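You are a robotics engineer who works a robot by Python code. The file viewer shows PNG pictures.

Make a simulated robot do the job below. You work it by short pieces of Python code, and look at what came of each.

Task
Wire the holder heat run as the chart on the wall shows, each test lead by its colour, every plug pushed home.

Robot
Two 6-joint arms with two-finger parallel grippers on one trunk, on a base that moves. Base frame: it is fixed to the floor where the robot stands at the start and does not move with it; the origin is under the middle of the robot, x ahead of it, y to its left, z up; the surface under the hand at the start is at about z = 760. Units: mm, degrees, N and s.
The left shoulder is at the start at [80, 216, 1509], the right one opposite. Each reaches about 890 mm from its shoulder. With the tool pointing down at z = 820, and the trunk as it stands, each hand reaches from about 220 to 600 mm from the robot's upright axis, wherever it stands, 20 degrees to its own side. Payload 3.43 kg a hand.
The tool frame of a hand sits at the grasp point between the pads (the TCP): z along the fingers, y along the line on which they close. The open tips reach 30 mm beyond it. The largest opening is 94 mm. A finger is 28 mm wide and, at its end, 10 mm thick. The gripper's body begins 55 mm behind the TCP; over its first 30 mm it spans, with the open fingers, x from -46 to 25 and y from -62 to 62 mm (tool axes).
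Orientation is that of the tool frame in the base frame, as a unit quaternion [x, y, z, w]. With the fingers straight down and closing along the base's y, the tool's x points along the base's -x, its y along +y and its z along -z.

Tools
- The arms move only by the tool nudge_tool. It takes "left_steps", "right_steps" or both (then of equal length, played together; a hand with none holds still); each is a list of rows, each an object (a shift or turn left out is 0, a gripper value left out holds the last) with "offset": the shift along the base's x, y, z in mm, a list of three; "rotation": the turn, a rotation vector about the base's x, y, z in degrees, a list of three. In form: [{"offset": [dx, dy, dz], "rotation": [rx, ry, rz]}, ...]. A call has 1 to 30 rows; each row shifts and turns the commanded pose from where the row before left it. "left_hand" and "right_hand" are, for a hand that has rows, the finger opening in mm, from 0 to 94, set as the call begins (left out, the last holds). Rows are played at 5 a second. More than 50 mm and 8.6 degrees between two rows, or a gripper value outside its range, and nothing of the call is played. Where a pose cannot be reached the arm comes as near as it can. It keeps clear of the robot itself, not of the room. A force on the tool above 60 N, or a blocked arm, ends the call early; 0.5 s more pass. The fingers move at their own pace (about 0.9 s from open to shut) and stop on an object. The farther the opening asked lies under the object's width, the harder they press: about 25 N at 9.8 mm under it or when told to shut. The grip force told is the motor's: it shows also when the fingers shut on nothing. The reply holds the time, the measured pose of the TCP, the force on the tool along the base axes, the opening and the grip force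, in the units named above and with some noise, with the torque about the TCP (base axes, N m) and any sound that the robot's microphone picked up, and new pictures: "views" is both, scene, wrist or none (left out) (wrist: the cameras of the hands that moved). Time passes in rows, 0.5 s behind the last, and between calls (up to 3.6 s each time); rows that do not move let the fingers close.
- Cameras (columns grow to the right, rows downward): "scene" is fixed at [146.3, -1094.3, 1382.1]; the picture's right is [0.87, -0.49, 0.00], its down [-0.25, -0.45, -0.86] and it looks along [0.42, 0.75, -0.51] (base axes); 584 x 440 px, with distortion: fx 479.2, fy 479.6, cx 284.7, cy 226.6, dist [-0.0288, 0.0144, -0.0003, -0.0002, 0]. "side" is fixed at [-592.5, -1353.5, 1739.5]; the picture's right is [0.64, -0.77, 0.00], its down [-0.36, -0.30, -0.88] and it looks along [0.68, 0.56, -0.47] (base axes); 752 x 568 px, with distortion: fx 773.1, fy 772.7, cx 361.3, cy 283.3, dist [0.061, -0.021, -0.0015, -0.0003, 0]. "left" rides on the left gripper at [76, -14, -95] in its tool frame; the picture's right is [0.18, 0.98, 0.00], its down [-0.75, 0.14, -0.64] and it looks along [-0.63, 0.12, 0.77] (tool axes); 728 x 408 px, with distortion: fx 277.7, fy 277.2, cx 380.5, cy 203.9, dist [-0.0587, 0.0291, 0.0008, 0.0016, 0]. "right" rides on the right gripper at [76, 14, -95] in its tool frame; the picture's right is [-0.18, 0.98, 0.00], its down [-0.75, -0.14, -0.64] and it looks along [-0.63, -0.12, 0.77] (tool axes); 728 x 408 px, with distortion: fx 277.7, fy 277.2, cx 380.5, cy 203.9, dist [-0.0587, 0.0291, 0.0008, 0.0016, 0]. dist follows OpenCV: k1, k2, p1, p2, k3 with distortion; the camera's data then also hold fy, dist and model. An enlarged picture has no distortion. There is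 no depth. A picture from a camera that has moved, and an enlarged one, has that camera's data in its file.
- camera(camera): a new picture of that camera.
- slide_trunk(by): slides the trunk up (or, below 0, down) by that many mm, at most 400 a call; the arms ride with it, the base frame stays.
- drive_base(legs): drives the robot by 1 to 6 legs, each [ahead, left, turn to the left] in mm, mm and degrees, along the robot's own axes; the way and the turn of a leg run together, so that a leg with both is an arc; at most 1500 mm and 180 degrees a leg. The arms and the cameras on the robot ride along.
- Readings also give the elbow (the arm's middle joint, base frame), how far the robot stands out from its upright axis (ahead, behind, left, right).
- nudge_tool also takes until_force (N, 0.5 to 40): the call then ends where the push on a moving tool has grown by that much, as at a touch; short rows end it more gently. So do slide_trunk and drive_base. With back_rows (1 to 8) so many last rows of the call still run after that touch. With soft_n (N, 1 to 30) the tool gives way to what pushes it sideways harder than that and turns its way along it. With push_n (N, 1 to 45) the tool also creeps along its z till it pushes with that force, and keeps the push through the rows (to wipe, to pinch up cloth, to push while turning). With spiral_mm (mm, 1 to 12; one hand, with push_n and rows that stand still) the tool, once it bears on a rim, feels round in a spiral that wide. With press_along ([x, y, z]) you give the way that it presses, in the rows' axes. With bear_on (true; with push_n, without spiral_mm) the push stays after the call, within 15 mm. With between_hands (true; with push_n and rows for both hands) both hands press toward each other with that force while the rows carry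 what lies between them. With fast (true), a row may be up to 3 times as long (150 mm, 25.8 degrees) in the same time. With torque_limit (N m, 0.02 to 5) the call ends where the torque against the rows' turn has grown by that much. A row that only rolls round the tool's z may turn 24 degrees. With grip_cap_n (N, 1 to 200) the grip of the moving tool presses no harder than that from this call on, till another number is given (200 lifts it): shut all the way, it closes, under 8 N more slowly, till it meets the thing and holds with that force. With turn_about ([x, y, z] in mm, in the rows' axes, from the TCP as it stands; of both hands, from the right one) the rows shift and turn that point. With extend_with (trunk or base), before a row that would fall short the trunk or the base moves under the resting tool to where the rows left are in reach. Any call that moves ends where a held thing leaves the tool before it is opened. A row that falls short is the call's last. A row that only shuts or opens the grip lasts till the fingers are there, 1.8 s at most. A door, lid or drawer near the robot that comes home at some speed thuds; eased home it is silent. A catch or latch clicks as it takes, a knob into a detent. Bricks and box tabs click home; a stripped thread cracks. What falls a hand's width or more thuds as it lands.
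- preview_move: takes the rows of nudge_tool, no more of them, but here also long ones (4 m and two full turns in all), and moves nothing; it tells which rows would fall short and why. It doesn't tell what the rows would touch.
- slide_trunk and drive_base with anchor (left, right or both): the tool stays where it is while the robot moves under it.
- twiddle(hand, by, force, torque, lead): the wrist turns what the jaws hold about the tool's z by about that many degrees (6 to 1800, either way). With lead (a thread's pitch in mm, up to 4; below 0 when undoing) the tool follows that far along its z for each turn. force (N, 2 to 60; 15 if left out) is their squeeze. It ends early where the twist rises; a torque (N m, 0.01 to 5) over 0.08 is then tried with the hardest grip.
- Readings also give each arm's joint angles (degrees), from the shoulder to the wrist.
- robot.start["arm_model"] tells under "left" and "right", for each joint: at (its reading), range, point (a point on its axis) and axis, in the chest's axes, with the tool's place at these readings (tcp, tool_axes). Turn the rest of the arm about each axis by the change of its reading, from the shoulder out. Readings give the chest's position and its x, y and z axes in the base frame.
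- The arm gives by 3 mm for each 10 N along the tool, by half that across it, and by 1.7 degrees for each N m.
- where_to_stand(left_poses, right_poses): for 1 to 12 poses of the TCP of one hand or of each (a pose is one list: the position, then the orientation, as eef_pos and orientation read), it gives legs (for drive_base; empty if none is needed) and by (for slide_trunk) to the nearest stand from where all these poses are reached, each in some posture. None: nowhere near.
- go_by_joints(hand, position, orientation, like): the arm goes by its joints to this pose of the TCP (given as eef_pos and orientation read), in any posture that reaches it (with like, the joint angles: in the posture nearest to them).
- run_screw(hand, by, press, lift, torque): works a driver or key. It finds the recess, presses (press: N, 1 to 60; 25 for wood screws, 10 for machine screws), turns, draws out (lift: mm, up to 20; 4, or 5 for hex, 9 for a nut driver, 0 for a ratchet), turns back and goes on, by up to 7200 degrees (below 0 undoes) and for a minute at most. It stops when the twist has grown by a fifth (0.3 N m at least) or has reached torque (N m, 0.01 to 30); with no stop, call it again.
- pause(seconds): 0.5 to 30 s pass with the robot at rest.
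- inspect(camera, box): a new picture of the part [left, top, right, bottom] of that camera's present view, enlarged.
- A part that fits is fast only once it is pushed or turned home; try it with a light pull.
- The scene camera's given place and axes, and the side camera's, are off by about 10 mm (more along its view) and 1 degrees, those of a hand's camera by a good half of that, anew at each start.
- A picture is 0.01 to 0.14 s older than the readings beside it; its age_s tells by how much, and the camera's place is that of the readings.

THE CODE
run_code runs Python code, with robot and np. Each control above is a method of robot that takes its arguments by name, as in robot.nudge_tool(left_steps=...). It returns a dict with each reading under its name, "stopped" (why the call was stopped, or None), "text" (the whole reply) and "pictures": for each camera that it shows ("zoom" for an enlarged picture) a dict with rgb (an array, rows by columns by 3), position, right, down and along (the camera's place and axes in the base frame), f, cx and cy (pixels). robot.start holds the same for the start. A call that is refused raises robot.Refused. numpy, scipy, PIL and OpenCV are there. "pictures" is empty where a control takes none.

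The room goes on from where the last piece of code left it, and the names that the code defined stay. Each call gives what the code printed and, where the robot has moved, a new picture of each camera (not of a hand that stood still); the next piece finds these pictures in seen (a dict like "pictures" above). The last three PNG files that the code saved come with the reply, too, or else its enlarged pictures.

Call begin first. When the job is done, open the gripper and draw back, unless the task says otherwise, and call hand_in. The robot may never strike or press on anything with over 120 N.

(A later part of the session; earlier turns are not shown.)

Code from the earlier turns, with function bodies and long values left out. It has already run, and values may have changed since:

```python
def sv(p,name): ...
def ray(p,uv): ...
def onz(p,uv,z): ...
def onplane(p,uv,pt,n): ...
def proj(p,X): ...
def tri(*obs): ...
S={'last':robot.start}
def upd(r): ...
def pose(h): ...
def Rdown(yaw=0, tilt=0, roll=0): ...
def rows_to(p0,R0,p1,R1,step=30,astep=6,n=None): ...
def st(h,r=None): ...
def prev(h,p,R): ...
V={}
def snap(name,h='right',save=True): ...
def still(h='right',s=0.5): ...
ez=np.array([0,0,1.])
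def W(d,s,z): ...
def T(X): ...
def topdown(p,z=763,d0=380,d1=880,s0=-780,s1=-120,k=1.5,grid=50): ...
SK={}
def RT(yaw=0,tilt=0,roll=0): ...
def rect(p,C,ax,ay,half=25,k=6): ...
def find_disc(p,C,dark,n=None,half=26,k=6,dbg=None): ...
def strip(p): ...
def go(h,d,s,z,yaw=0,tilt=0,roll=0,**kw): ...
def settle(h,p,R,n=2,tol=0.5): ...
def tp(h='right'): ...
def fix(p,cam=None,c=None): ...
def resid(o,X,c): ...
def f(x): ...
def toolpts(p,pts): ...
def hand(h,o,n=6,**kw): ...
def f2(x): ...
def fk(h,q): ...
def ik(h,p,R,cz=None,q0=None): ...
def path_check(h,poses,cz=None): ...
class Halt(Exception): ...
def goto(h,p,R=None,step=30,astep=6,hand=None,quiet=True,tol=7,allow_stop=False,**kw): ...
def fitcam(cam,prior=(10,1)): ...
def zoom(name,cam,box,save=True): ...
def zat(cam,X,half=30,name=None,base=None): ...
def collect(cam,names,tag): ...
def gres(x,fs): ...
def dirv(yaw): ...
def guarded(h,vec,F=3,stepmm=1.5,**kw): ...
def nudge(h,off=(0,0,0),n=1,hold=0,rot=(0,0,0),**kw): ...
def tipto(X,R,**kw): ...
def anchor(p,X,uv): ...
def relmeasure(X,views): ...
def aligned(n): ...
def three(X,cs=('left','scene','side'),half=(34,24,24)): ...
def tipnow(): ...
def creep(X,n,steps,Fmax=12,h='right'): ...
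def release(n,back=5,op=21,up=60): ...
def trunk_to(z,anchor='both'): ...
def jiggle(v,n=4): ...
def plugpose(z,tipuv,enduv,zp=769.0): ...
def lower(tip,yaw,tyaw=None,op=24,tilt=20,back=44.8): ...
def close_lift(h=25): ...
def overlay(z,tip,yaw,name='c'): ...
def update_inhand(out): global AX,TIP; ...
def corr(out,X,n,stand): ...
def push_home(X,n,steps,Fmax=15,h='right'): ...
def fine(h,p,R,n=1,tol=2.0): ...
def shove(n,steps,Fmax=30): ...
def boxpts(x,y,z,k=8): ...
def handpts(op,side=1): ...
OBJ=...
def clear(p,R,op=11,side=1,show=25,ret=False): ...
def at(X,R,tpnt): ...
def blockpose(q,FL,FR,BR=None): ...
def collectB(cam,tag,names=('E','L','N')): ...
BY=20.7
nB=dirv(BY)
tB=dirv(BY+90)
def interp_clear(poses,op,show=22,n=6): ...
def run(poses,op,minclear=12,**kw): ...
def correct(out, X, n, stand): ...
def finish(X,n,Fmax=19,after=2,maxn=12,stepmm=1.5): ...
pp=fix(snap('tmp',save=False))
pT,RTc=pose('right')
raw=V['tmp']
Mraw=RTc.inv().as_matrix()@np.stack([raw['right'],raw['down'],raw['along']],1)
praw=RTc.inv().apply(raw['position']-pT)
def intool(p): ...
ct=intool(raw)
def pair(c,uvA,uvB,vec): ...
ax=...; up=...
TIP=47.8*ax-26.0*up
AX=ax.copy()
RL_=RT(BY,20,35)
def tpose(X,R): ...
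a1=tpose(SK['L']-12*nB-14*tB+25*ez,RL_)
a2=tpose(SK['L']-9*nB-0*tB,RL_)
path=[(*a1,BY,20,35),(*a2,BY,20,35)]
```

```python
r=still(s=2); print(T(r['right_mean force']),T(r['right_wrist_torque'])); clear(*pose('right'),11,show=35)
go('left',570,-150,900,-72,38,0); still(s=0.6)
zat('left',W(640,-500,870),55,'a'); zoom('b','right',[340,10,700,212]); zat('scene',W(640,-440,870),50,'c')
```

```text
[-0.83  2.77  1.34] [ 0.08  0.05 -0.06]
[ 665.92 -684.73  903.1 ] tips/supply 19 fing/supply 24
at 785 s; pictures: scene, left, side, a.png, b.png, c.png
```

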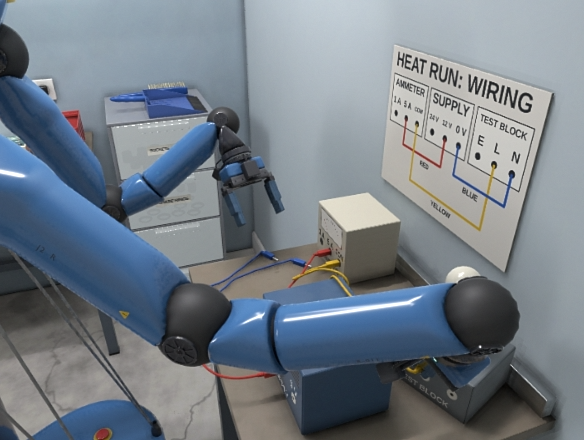

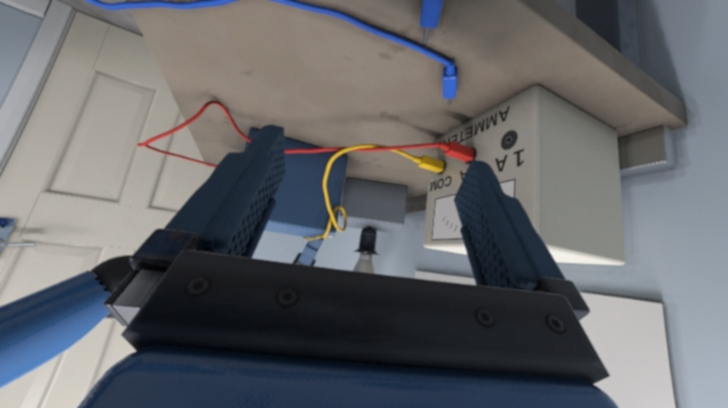

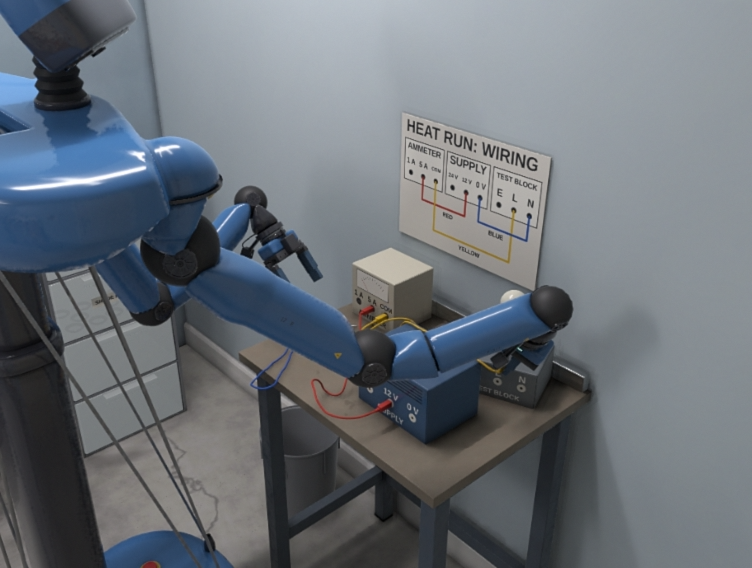

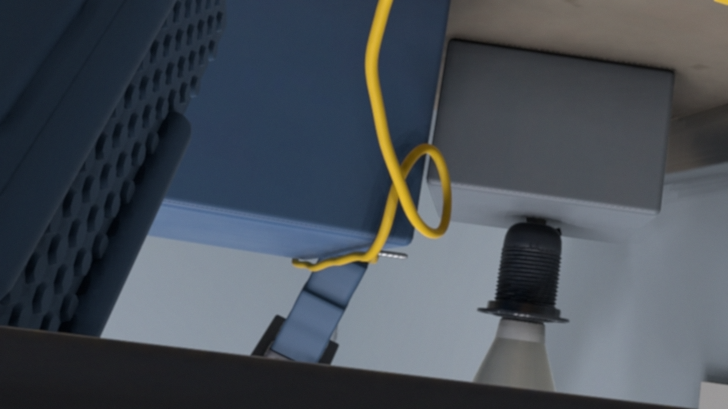

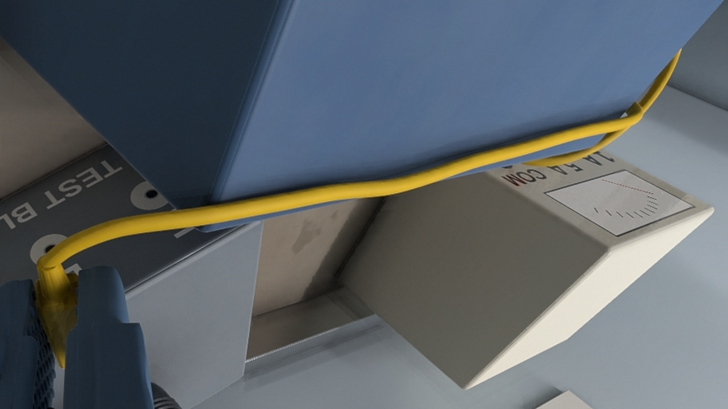

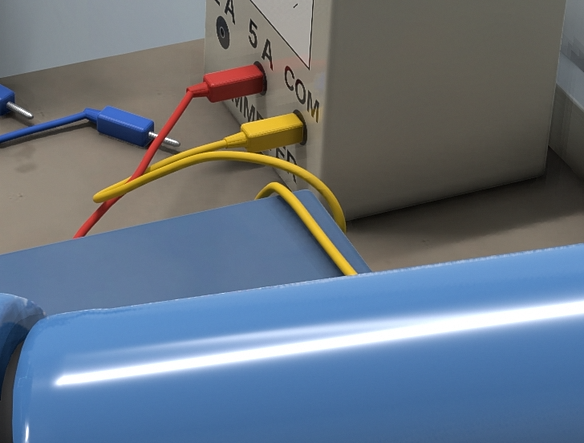

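```python
run([(665,-675,925,20,20,18)],11,step=8,astep=4,until_force=6)
trunk_to(1320)
path=[(670,-620,965,10,20,5),(690,-520,970,-10,20,0),(735,-470,935,-40,20,0)]
path_check('right',path); run(path,11,step=10,astep=4,until_force=6); r=still(s=1); print(T(r['right_mean force']))
zat('left',W(660,-450,850),75,'a'); zat('scene',W(660,-440,860),60,'c')
```

```text
(665, -675, 925, 20, 20, 18) min clear 16 tips/supply
chest 1316.4
right T [ 666.75 -675.87  925.  ] F [ 0.35 -0.25 -0.8 ] open 10.8 chest z 1316.4
left T [ 569.89 -149.96  898.9 ] F [-0.16 -0.23 -0.4 ] open 94.0 chest z 1316.4
(670, -620, 965, 10, 20, 5) [  18   32    0   89   14 -104  -22] err 0.0 margin 11 elbow [ 326. -557. 1028.] wrist [ 604. -649. 1157.]
(690, -520, 970, -10, 20, 0) [   2   31    0   91   -3 -102    7] err 0.0 margin 13 elbow [ 333. -496. 1024.] wrist [ 621. -508. 1163.]
(735, -470, 935, -40, 20, 0) [ -6  39   0  70 -14 -95  43] err 0.0 margin 20 elbow [ 371. -459. 1058.] wrist [ 681. -425. 1128.]
(670, -620, 965, 10, 20, 5) min clear 20 tips/supply
(690, -520, 970, -10, 20, 0) min clear 43 tips/BULB
(735, -470, 935, -40, 20, 0) min clear 62 tips/supply
[-0.13  0.08 -0.18]
at 801 s; pictures: scene, right, side, a.png, c.png
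```

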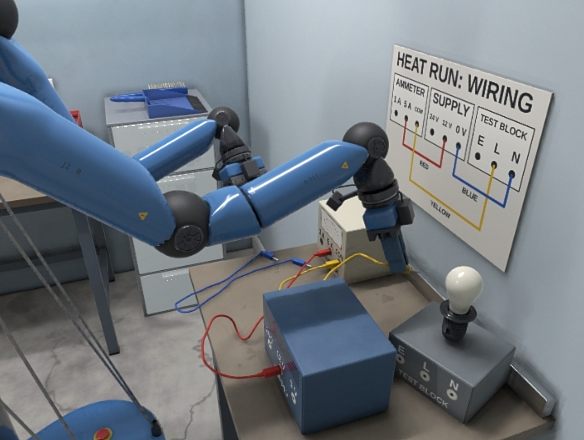

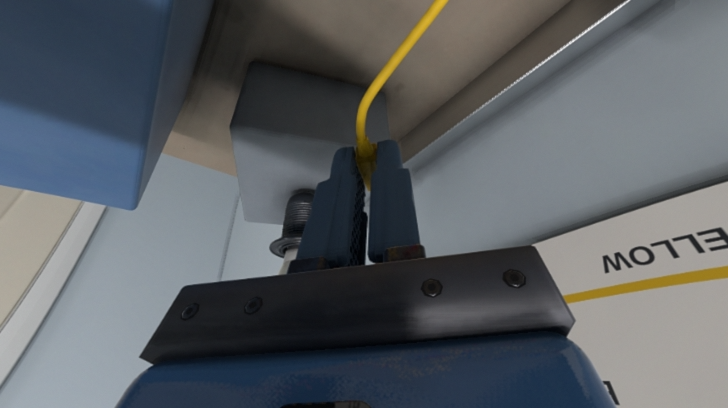

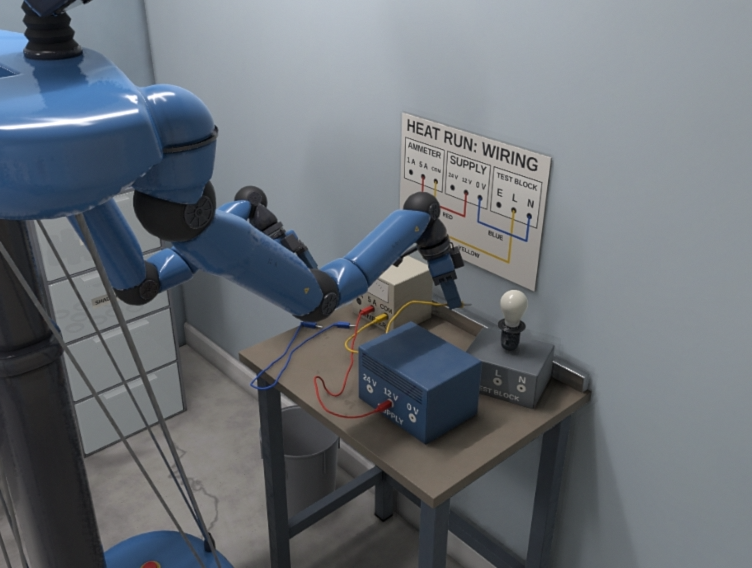

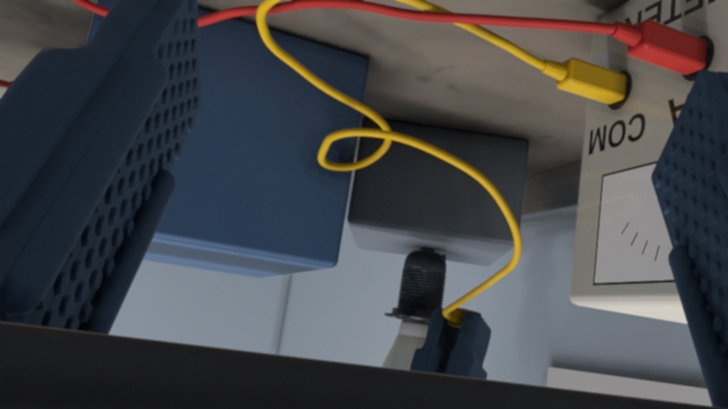

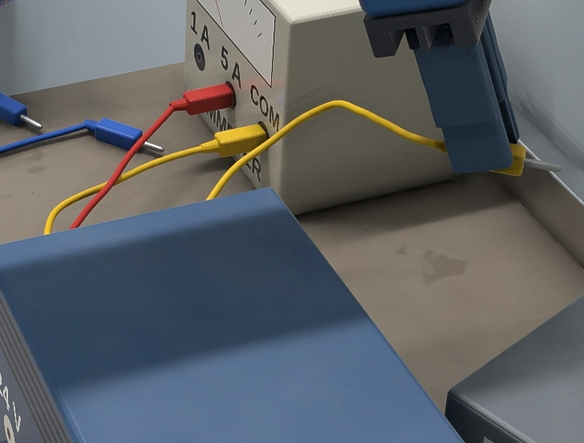

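```python
import inspect as _ins
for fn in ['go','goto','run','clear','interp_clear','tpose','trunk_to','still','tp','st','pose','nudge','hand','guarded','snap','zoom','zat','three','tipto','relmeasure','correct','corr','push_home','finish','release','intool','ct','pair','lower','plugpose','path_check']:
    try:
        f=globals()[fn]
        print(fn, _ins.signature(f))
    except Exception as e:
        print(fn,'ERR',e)
print(st('right')); print(st('left'))
print(OBJ)
```

```text
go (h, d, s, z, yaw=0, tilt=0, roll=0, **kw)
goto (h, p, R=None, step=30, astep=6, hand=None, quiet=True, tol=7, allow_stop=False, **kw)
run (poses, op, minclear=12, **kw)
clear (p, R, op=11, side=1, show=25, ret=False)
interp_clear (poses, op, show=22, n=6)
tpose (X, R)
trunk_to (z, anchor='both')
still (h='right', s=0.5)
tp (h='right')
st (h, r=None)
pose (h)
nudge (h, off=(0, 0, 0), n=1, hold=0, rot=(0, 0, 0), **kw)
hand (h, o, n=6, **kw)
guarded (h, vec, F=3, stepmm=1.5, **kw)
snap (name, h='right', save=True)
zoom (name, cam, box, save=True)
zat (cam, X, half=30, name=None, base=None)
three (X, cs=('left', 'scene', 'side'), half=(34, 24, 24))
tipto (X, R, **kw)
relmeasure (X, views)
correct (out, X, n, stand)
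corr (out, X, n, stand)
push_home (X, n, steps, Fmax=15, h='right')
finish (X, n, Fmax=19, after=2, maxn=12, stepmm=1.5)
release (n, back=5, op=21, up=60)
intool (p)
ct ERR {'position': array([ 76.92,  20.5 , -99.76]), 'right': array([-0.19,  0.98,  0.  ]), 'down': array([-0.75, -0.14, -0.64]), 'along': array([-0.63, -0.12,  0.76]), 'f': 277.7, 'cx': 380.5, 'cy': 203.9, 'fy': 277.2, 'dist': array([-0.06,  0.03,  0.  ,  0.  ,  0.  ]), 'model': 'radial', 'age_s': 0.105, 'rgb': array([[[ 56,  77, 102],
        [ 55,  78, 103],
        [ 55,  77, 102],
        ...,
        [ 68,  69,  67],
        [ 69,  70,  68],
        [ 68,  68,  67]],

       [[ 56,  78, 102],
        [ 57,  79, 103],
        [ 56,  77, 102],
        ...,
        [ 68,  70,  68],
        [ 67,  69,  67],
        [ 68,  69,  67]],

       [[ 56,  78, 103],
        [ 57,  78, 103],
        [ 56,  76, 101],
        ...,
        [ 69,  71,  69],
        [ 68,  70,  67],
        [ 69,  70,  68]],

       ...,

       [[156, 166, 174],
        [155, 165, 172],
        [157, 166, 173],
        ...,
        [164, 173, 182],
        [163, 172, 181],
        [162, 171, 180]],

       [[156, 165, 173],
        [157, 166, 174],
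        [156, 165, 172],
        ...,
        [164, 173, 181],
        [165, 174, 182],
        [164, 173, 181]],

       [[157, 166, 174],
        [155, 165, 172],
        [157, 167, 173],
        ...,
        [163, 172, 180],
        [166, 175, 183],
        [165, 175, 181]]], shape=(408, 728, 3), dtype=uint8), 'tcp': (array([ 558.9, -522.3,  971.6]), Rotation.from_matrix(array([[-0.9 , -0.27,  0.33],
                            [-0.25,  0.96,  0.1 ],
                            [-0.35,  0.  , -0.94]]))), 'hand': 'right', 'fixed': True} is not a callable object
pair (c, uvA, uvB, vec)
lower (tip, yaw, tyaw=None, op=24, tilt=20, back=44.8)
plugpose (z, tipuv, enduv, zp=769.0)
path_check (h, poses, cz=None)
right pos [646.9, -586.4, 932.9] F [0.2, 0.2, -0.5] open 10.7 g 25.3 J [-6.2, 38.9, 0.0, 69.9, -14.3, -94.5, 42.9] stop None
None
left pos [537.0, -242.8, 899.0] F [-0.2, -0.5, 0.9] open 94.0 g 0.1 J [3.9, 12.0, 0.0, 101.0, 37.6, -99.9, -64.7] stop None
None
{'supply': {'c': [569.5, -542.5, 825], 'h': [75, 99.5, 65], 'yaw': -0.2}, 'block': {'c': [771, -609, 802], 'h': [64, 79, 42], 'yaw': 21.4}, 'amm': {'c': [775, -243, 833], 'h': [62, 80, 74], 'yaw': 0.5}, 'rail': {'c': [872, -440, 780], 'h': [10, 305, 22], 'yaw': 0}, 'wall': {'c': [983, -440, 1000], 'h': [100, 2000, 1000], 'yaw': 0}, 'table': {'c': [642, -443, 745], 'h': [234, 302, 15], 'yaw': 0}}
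at 801 s; pictures: none, as the robot has not moved
```

```python
from PIL import Image
ims=[]
for c in ['scene','side','left','right']:
    r=robot.camera(camera=c)
    p=r['pictures'][c]
    Image.fromarray(p['rgb']).save(f'/tmp/c_{c}.png') if c!='right' else None
print(tp('right'),tp('left'))
import os
print(os.getcwd())
```

```text
right T [ 735.63 -470.31  932.9 ] F [ 0.16  0.23 -0.5 ] open 10.7 chest z 1316.4
left T [ 569.97 -149.85  899.  ] F [-0.11 -0.53  0.9 ] open 94.0 chest z 1316.4
None None
/workdir/runs/start0
at 801 s; pictures: c_scene.png, c_side.png, c_left.png
```

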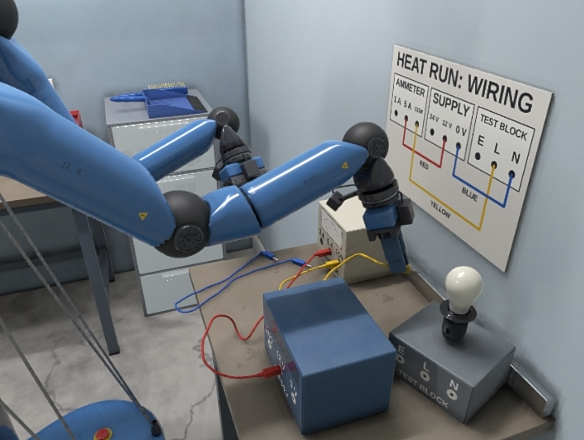

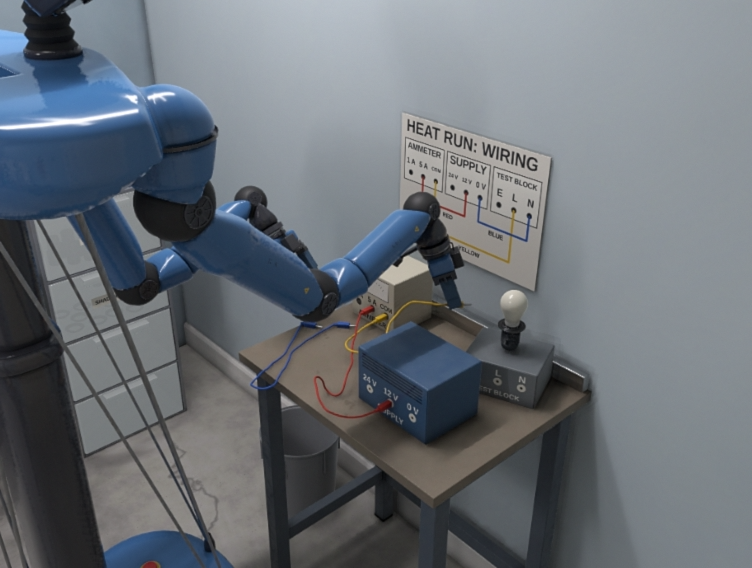

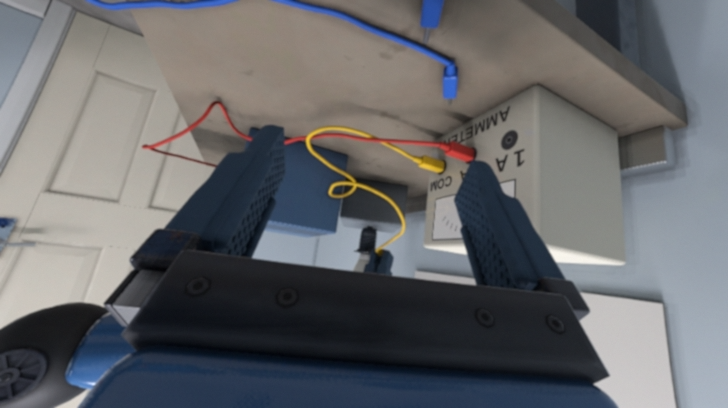

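```python
print(T(SK['L']),T(SK['N']),T(SK['E']),TIP,AX)
P=[(690,-530,900,-45,20,0),(680,-640,895,-40,20,0),(680,-690,880,-10,20,15),(668,-685,855,20,20,32)]
interp_clear(P,11)
path_check('right',P,1316); path_check('right',P,1245)
```

```text
[ 710.07 -633.12  805.88] [ 727.21 -680.64  806.42] [ 692.07 -583.01  806.7 ] [-36.02   0.    40.78] [-0.94  0.    0.34]
(690, -530, 900, -45, 20, 0) min clear 21 fing/supply
(680, -640, 895, -40, 20, 0) min clear 12 fing/supply
(680, -690, 880, -10, 20, 15) min clear 19 fing/supply
(668, -685, 855, 20, 20, 32) min clear 18 tips/supply
(690, -530, 900, -45, 20, 0) [ -1  30   0  80 -14 -95  43] err 0.0 margin 20 elbow [ 329. -484. 1021.] wrist [ 640. -480. 1093.]
(680, -640, 895, -40, 20, 0) [ 12  29   0  80  -9 -91  26] err 0.0 margin 24 elbow [ 321. -530. 1018.] wrist [ 626. -595. 1088.]
(680, -690, 880, -10, 20, 15) [ 26  32   0  71  19 -87 -12] err 0.0 margin 28 elbow [ 317. -587. 1029.] wrist [ 602. -727. 1066.]
(668, -685, 855, 20, 20, 32) [ 31  52   0  26  35 -90 -49] err 0.0 margin 24 elbow [ 379. -647. 1121.] wrist [ 637. -805. 1018.]
(690, -530, 900, -45, 20, 0) [  -1   34    0   87  -15 -106   40] err 0.0 margin 9 elbow [ 348. -484.  964.] wrist [ 640. -480. 1093.]
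(680, -640, 895, -40, 20, 0) [  12   33    0   87   -9 -102   25] err 0.0 margin 13 elbow [ 339. -534.  961.] wrist [ 626. -595. 1088.]
(680, -690, 880, -10, 20, 15) [ 26  35   0  79  19 -98  -8] err 0.0 margin 17 elbow [ 329. -592.  969.] wrist [ 602. -727. 1066.]
(668, -685, 855, 20, 20, 32) [  31   47    0   48   37 -104  -39] err 0.0 margin 11 elbow [ 364. -639. 1026.] wrist [ 637. -805. 1018.]
at 801 s; pictures: none, as the robot has not moved
```

```python
run([(692,-530,900,-45,20,0)],11,minclear=10,step=12,until_force=6); tp()
run([(684,-600,897,-42,20,0)],11,minclear=10,step=12,until_force=6); r=still(s=0.8); tp(); print(T(r['right_mean force']))
```

```text
(692, -530, 900, -45, 20, 0) min clear 23 fing/supply
right T [ 690.97 -531.82  901.  ] F [ 0.   -0.61  0.7 ] open 10.7 chest z 1316.4
(684, -600, 897, -42, 20, 0) min clear 15 fing/supply
right T [ 682.92 -598.19  897.3 ] F [0.18 0.74 0.1 ] open 10.7 chest z 1316.4
[-0.06 -0.06  0.16]
at 809 s; pictures: scene, right, side
```

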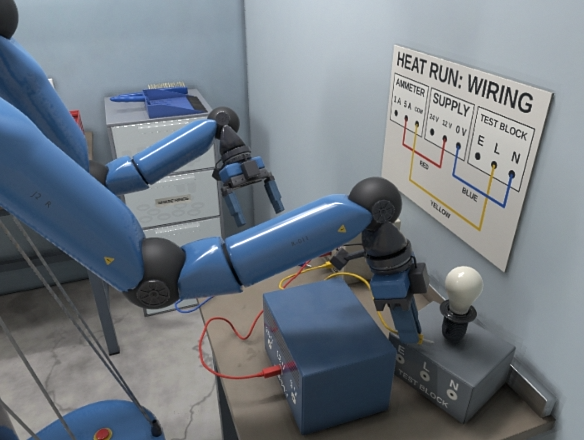

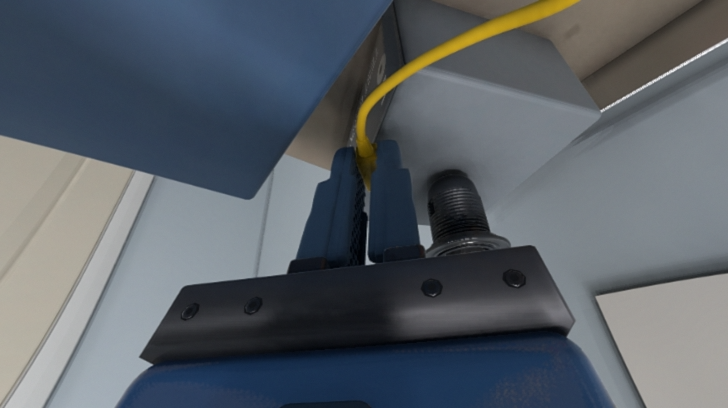

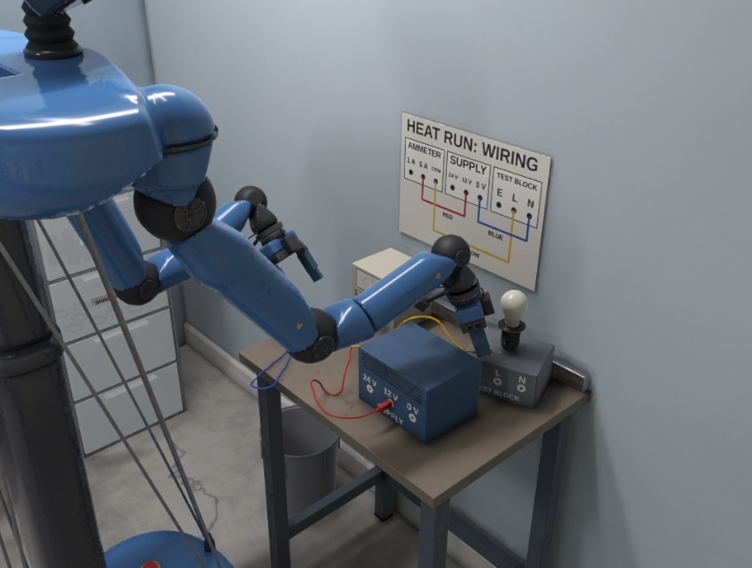

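```python
run([(683,-645,893,-38,20,0)],11,minclear=10,step=12,until_force=5); r=still(s=0.8); tp(); print(T(r['right_mean force']))
snap('l','left')
```

```text
(683, -645, 893, -38, 20, 0) min clear 14 fing/supply
right T [ 684.89 -645.83  893.3 ] F [-0.59  1.12  0.7 ] open 10.7 chest z 1316.4
[-0.28  0.61  0.02]
at 812 s; pictures: scene, right, side, l.png
```

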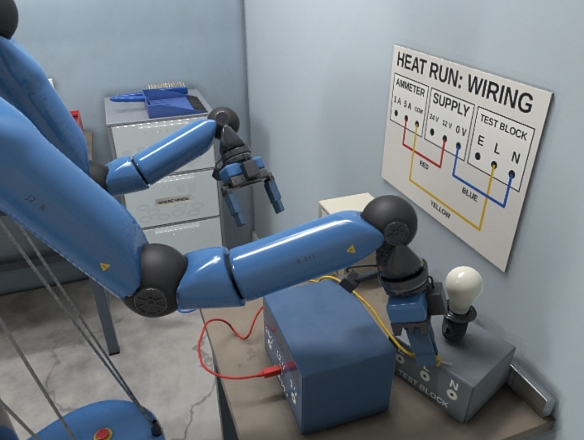

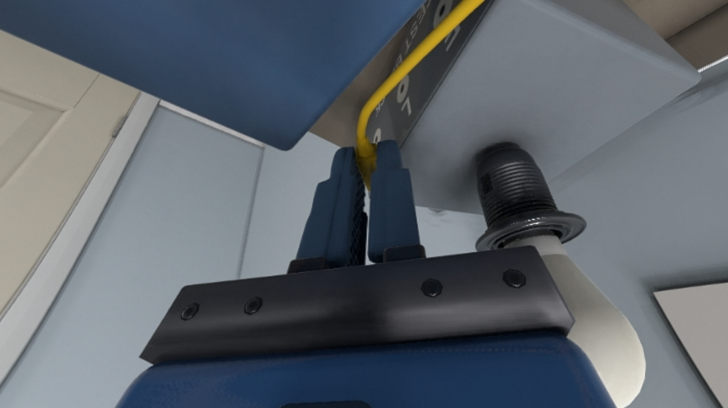

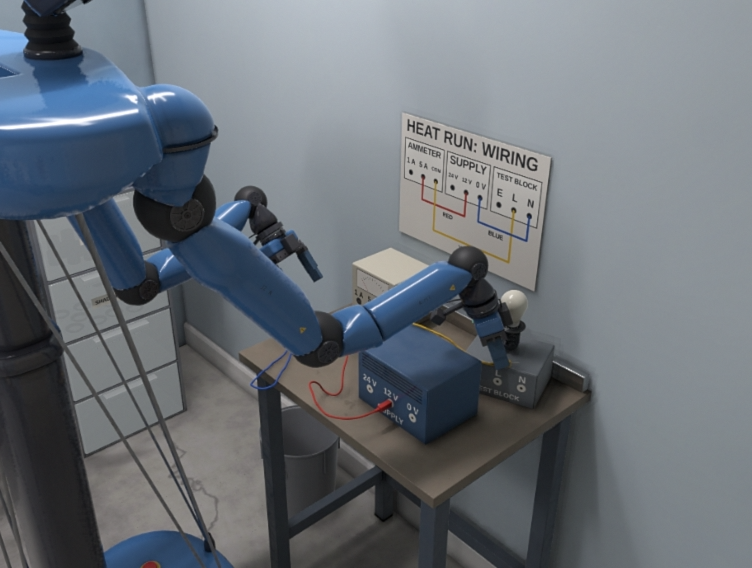

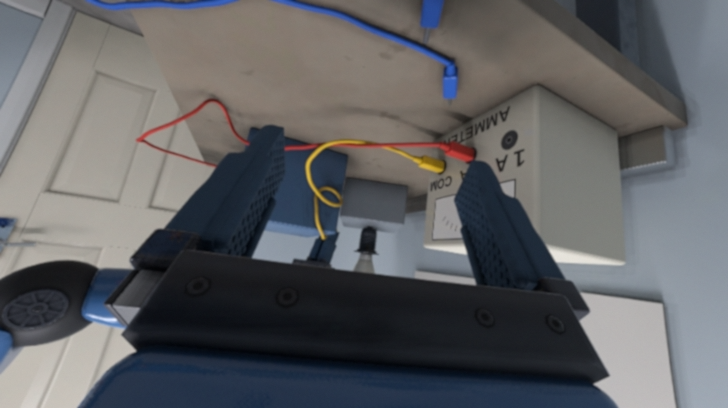

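```python
zoom('a','left',[250,110,480,260]); zoom('b','scene',[250,240,480,410]); zoom('c','side',[340,290,560,430])
```

```text
at 812 s; pictures: a.png, b.png, c.png
```

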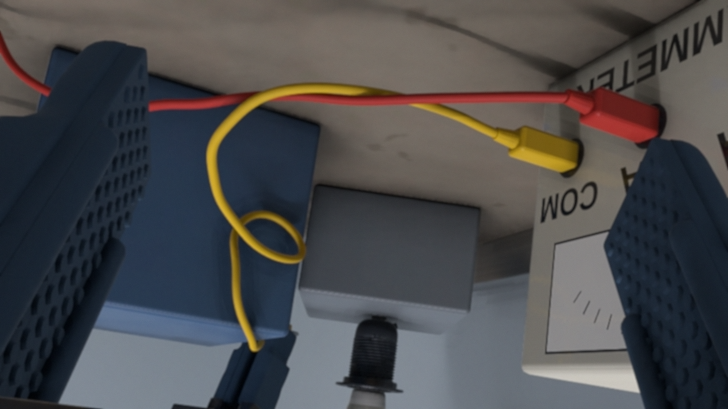

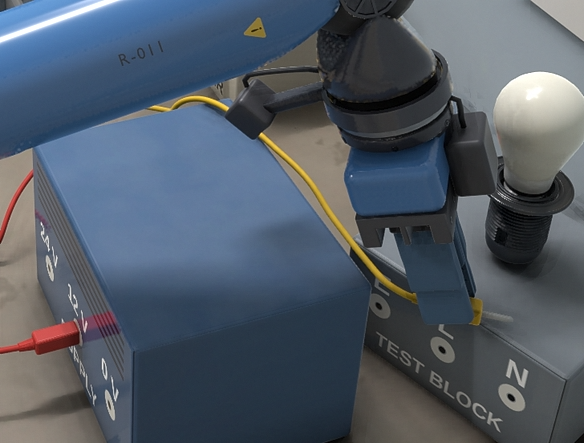

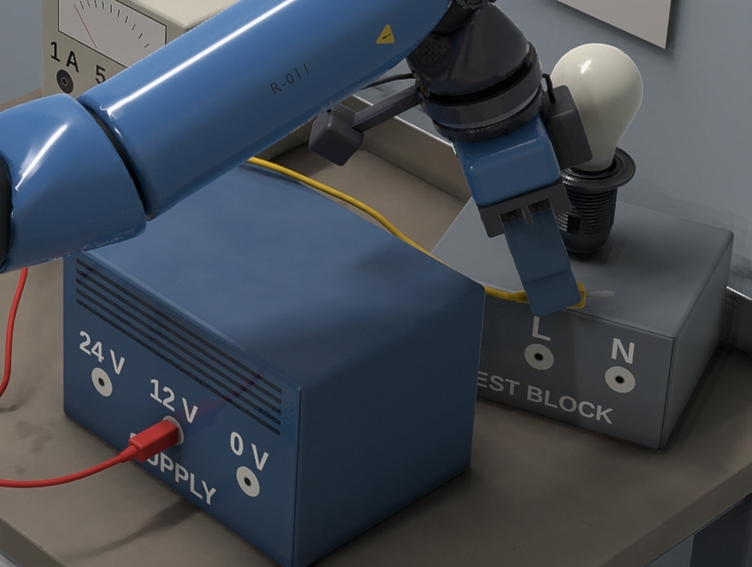

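```python
for roll in (25,30,35,40):
    R_=RT(BY,20,roll)
    for so in (5,9):
        q=tpose(SK['L']-so*nB,R_); print(roll,so,end=' '); clear(W(*q),R_,11,show=30)
    q=tpose(SK['L']+18*nB,R_); print(roll,'home open',end=' '); clear(W(*q),R_,21,show=30)
RL_=RT(BY,20,35); q=tpose(SK['L']-6*nB,RL_)
P=[(683,-668,882,-12,20,12),(672,-675,860,15,20,30),(*(q+np.array([2,-10,14])),BY,20,35),(*q,BY,20,35)]
interp_clear(P,11); path_check('right',P,1245); path_check('right',P,1280)
```

```text
25 5 [ 664.56 -662.07  829.44] fing/supply 1 tips/supply 6 rail/supply 7
25 9 [ 660.82 -663.48  829.44] fing/supply -0 tips/supply 3 rail/supply 8
25 home open [ 686.08 -653.94  829.44] rail/supply 0 tips/block 8 fing/block 15 fing/supply 16 tips/supply 24
30 5 [ 665.28 -663.95  828.39] fing/supply 3 tips/supply 6 rail/supply 14
30 9 [ 661.53 -665.36  828.39] fing/supply 2 tips/supply 3 rail/supply 15
30 home open [ 686.79 -655.82  828.39] rail/supply 7 tips/block 8 fing/block 15 fing/supply 19 tips/supply 25 tips/table 30 rail/block 30
35 5 [ 665.95 -665.74  827.17] fing/supply 4 tips/supply 7 rail/supply 20
35 9 [ 662.21 -667.15  827.17] tips/supply 3 fing/supply 3 rail/supply 22
35 home open [ 687.47 -657.61  827.17] tips/block 8 rail/supply 14 fing/block 15 fing/supply 21 tips/supply 25 rail/block 28 tips/table 28
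40 5 [ 666.59 -667.42  825.79] fing/supply 6 tips/supply 7 rail/supply 27
40 9 [ 662.85 -668.83  825.79] tips/supply 4 fing/supply 5 rail/supply 28
40 home open [ 688.1  -659.29  825.79] tips/block 8 fing/block 15 rail/supply 21 fing/supply 23 block/block 26 tips/supply 26 rail/block 27 tips/table 27
(683, -668, 882, -12, 20, 12) min clear 20 tips/block
(672, -675, 860, 15, 20, 30) min clear 15 fing/supply
(np.float64(667.0159707470337), np.float64(-676.0907648817533), np.float64(841.1742917603797), 20.7, 20, 35) min clear 10 tips/supply
(np.float64(665.0159707470337), np.float64(-666.0907648817533), np.float64(827.1742917603797), 20.7, 20, 35) min clear 3 fing/supply
(683, -668, 882, -12, 20, 12) [ 23  33   0  83  15 -98  -4] err 0.0 margin 17 elbow [ 328. -576.  963.] wrist [ 606. -693. 1070.]
(672, -675, 860, 15, 20, 30) [  30   43    0   57   36 -104  -32] err 0.0 margin 11 elbow [ 354. -626. 1006.] wrist [ 629. -786. 1027.]
(np.float64(667.0159707470337), np.float64(-676.0907648817533), np.float64(841.1742917603797), 20.7, 20, 35) [  31   48    0   43   38 -103  -41] err 0.0 margin 12 elbow [ 368. -640. 1032.] wrist [ 641. -804.  999.]
(np.float64(665.0159707470337), np.float64(-666.0907648817533), np.float64(827.1742917603797), 20.7, 20, 35) [  31   47    0   43   38 -102  -41] err 0.0 margin 13 elbow [ 365. -633. 1023.] wrist [ 639. -794.  985.]
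(683, -668, 882, -12, 20, 12) [ 23  32   0  79  15 -93  -5] err 0.0 margin 22 elbow [ 320. -573.  991.] wrist [ 606. -693. 1070.]
(672, -675, 860, 15, 20, 30) [ 30  43   0  51  35 -99 -36] err 0.0 margin 16 elbow [ 353. -625. 1041.] wrist [ 629. -786. 1027.]
(np.float64(667.0159707470337), np.float64(-676.0907648817533), np.float64(841.1742917603797), 20.7, 20, 35) [ 31  51   0  32  37 -96 -46] err 0.0 margin 19 elbow [ 376. -644. 1079.] wrist [ 641. -804.  999.]
(np.float64(665.0159707470337), np.float64(-666.0907648817533), np.float64(827.1742917603797), 20.7, 20, 35) [ 31  49   0  32  37 -95 -46] err 0.0 margin 20 elbow [ 373. -638. 1071.] wrist [ 639. -794.  985.]
at 812 s; pictures: none, as the robot has not moved
```

```python
run([(683,-668,882,-12,20,12)],11,minclear=10,step=8,astep=4,until_force=5); r=still(s=0.8); tp(); print(T(r['right_mean force']))
trunk_to(1265)
run([(673,-677,862,15,20,32)],11,minclear=10,step=8,astep=4,until_force=5); r=still(s=0.8); tp(); print(T(r['right_mean force']))
snap('l','left')
```

```text
(683, -668, 882, -12, 20, 12) min clear 20 tips/block
right T [ 683.68 -666.82  881.3 ] F [-0.38  1.05  0.1 ] open 10.7 chest z 1316.4
[ 0.03  1.4  -0.14]
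chest 1267.3
right T [ 683.57 -667.35  881.2 ] F [0.13 1.04 0.2 ] open 10.7 chest z 1267.3
left T [ 571.63 -147.64  899.  ] F [-0.18  0.48  0.3 ] open 94.0 chest z 1267.3
(673, -677, 862, 15, 20, 32) min clear 17 fing/supply
right pos [557.2, -777.0, 873.2] F [0.5, 0.5, 2.3] open 10.8 g 25.2 J [27.9, 37.3, 0.0, 68.5, 29.1, -98.2, -19.7] stop stopped in row 6 (right hand): the force on the tool changed by as much as was asked; the commanded pose now lies on the row's line, as far along as the tool got
Traceback (most recent call last):
  File "code116", line 4, in <module>
    run([(673,-677,862,15,20,32)],11,minclear=10,step=8,astep=4,until_force=5); r=still(s=0.8); tp(); print(T(r['right_mean force']))
    ~~~^^^^^^^^^^^^^^^^^^^^^^^^^^^^^^^^^^^^^^^^^^^^^^^^^^^^^^^^^^^^^^^^^^^^^^^
  File "code90", line 12, in run
    for a in poses: go('right',*a,**kw)
                    ~~^^^^^^^^^^^^^^^^^
  File "code11", line 3, in go
    return goto(h,W(d,s,z),RT(yaw,tilt,roll),**kw)
  File "code18", line 44, in goto
    st(h,r); raise Halt(r['stopped'])
             ^^^^^^^^^^^^^^^^^^^^^^^^
Halt: stopped in row 6 (right hand): the force on the tool changed by as much as was asked; the commanded pose now lies on the row's line, as far along as the tool got
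at 819 s; pictures: scene, right, side
```

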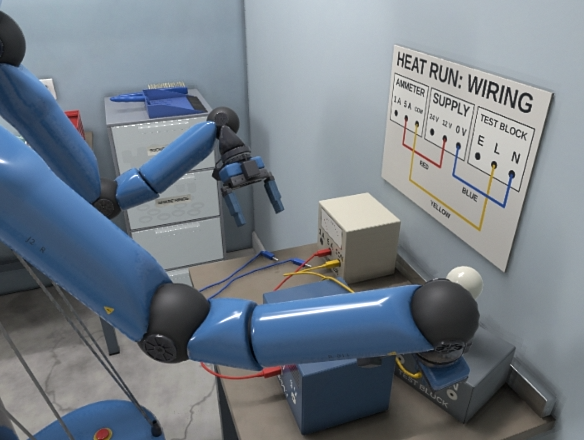

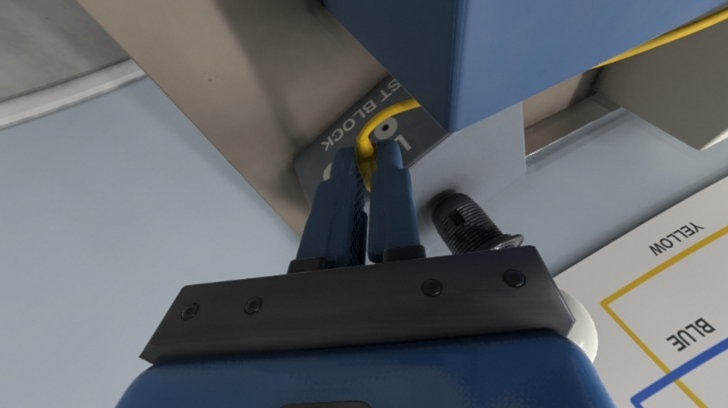

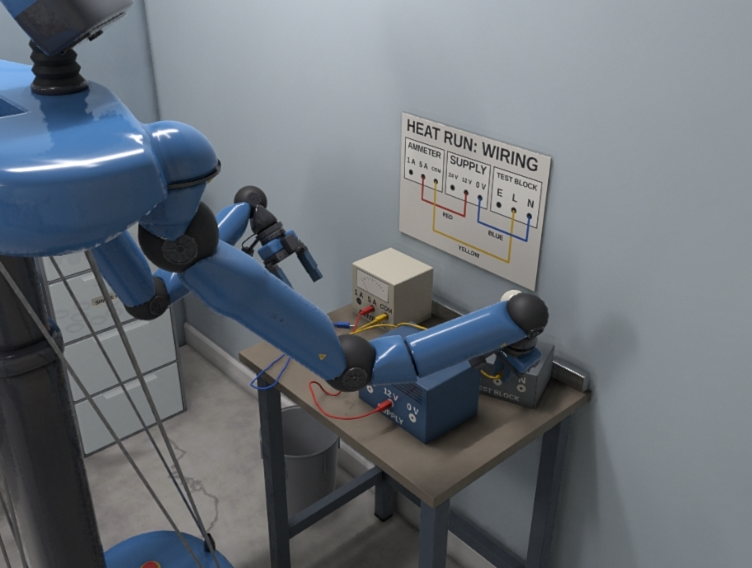

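```python
r=still(s=0.8); tp(); print('F',T(r['right_mean force']), r['text'])
t_=tipnow(); print('tip',T(t_),'rel L: along %.1f lat %.1f z %.1f'%((t_-SK['L'])@nB,(t_-SK['L'])@tB,(t_-SK['L'])[2]))
p,R=pose('right'); clear(p,R,11,show=40)
zoom('a','left',[250,110,480,260]); zoom('b','right',[280,60,500,220]); zoom('c','side',[440,320,570,420])
```

```text
right T [ 676.36 -672.72  873.  ] F [ 0.67 -0.39  2.7 ] open 10.8 chest z 1267.3
F [ 0.09 -0.39  2.21] time: 819.9
left_eef_pos: [538.9, -241.0, 899.1]
left_orientation: [0.616, 0.716, -0.216, 0.247]
left_force: [0.7, -0.4, 0.1]
left_mean force: [0.14, 0.24, 0.07]
left_wrist_torque: [-0.02, 0.0, 0.01]
left_opening: 94.0
left_grip_force: 0.1
left_joint angles: [4.0, 14.7, 0.0, 106.7, 38.8, -106.5, -59.4]
left_elbow: [231.6, -87.6, 925.2]
right_eef_pos: [554.7, -776.1, 873.0]
right_orientation: [0.094, 0.962, 0.186, 0.176]
right_force: [0.6, -0.5, 2.7]
right_mean force: [0.02, -0.4, 2.21]
right_wrist_torque: [-0.03, -0.09, -0.11]
right_opening: 10.8
right_grip_force: 24.9
right_joint angles: [27.9, 37.1, 0.0, 68.7, 29.2, -98.1, -20.0]
right_elbow: [230.2, -650.3, 1001.8]
trunk travel left (down, up): [-600.0, 240.0]
robot x, y, heading: [-11.1, -275.0, -9.5]
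stands out: [668.0, 365.0, 361.0, 541.0]
chest position: [-11.0, -274.2, 1267.3]
chest axes: [[0.9862, -0.1653, 0.0], [0.1653, 0.9862, 0.0], [0.0, 0.0, 1.0]]
stops so far: 1, the hardest at 65 N
tip [ 723.35 -660.34  848.51] rel L: along 2.8 lat -30.2 z 42.6
[ 676.36 -672.72  873.  ] fing/supply 19 tips/block 22 tips/supply 24 fing/block 40
at 820 s; pictures: scene, side, a.png, b.png, c.png
```

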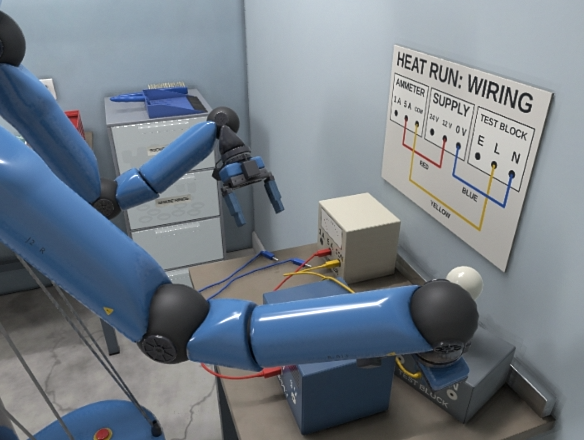

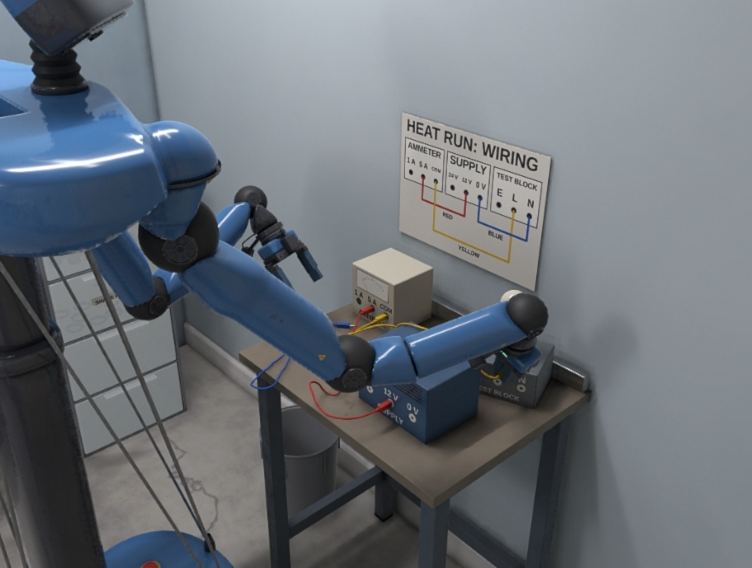

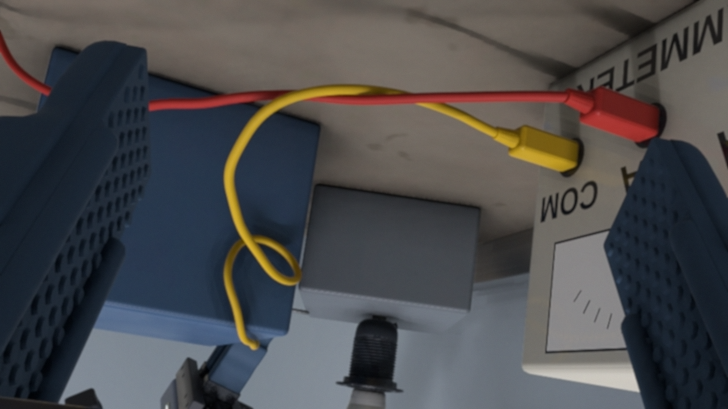

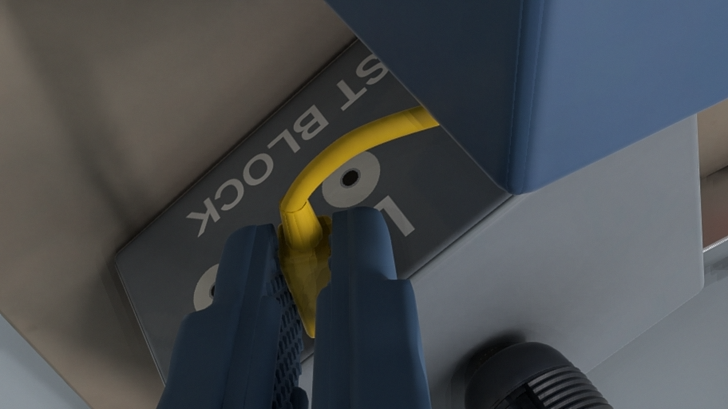

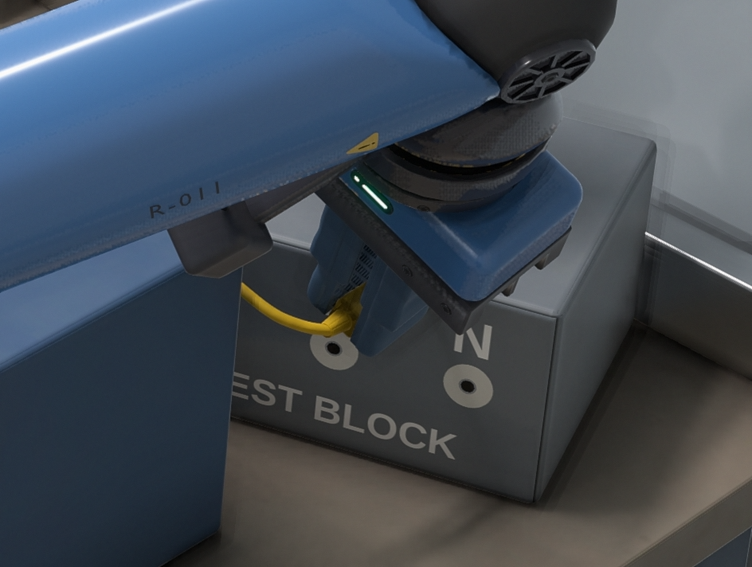

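```python
nudge('right',(0,0,8),n=4,hold=2); nudge('right',-nB*10-tB*6,n=4,hold=3,until_force=4)
r=still(s=0.8); tp(); print('F',T(r['right_mean force']),r['right_wrist_torque'])
_hp0=handpts
HELD=[True]
def handpts(op,side=1):
    P=_hp0(op,side)
    if HELD[0] and side==1: P['pin']=np.array([TIP-AX*k for k in (0,4,8,12,16)])
    return P
p,R=pose('right'); clear(p,R,11,show=40)
zoom('a','right',[320,110,420,210]); zoom('b','side',[465,335,545,395]); zoom('c','scene',[380,340,480,415])
print([k for k in V.keys()])
```

```text
right T [ 670.66 -680.38  881.3 ] F [-0.61  1.82  0.4 ] open 10.8 chest z 1267.3
F [-0.05  2.82  0.1 ] [0.06, 0.01, -0.03]
[ 670.66 -680.38  881.3 ] pin/block 15 fing/supply 20 tips/supply 24 tips/block 34
['v1', 'v2', 'v3', 'a', 'v4', 'v4z', 'v5', 'l5', 'b', 'c', 'tmp', 'b1', 'b2', 'b3', 'b4', 'b5', 'b6', 'f50', 'f24', 'f0', 'y_a', 'y_az', 'y_b', 's2', 's3', 'd', 't1', 's4', 's5', 'l']
at 824 s; pictures: scene, right, side, a.png, b.png, c.png
```

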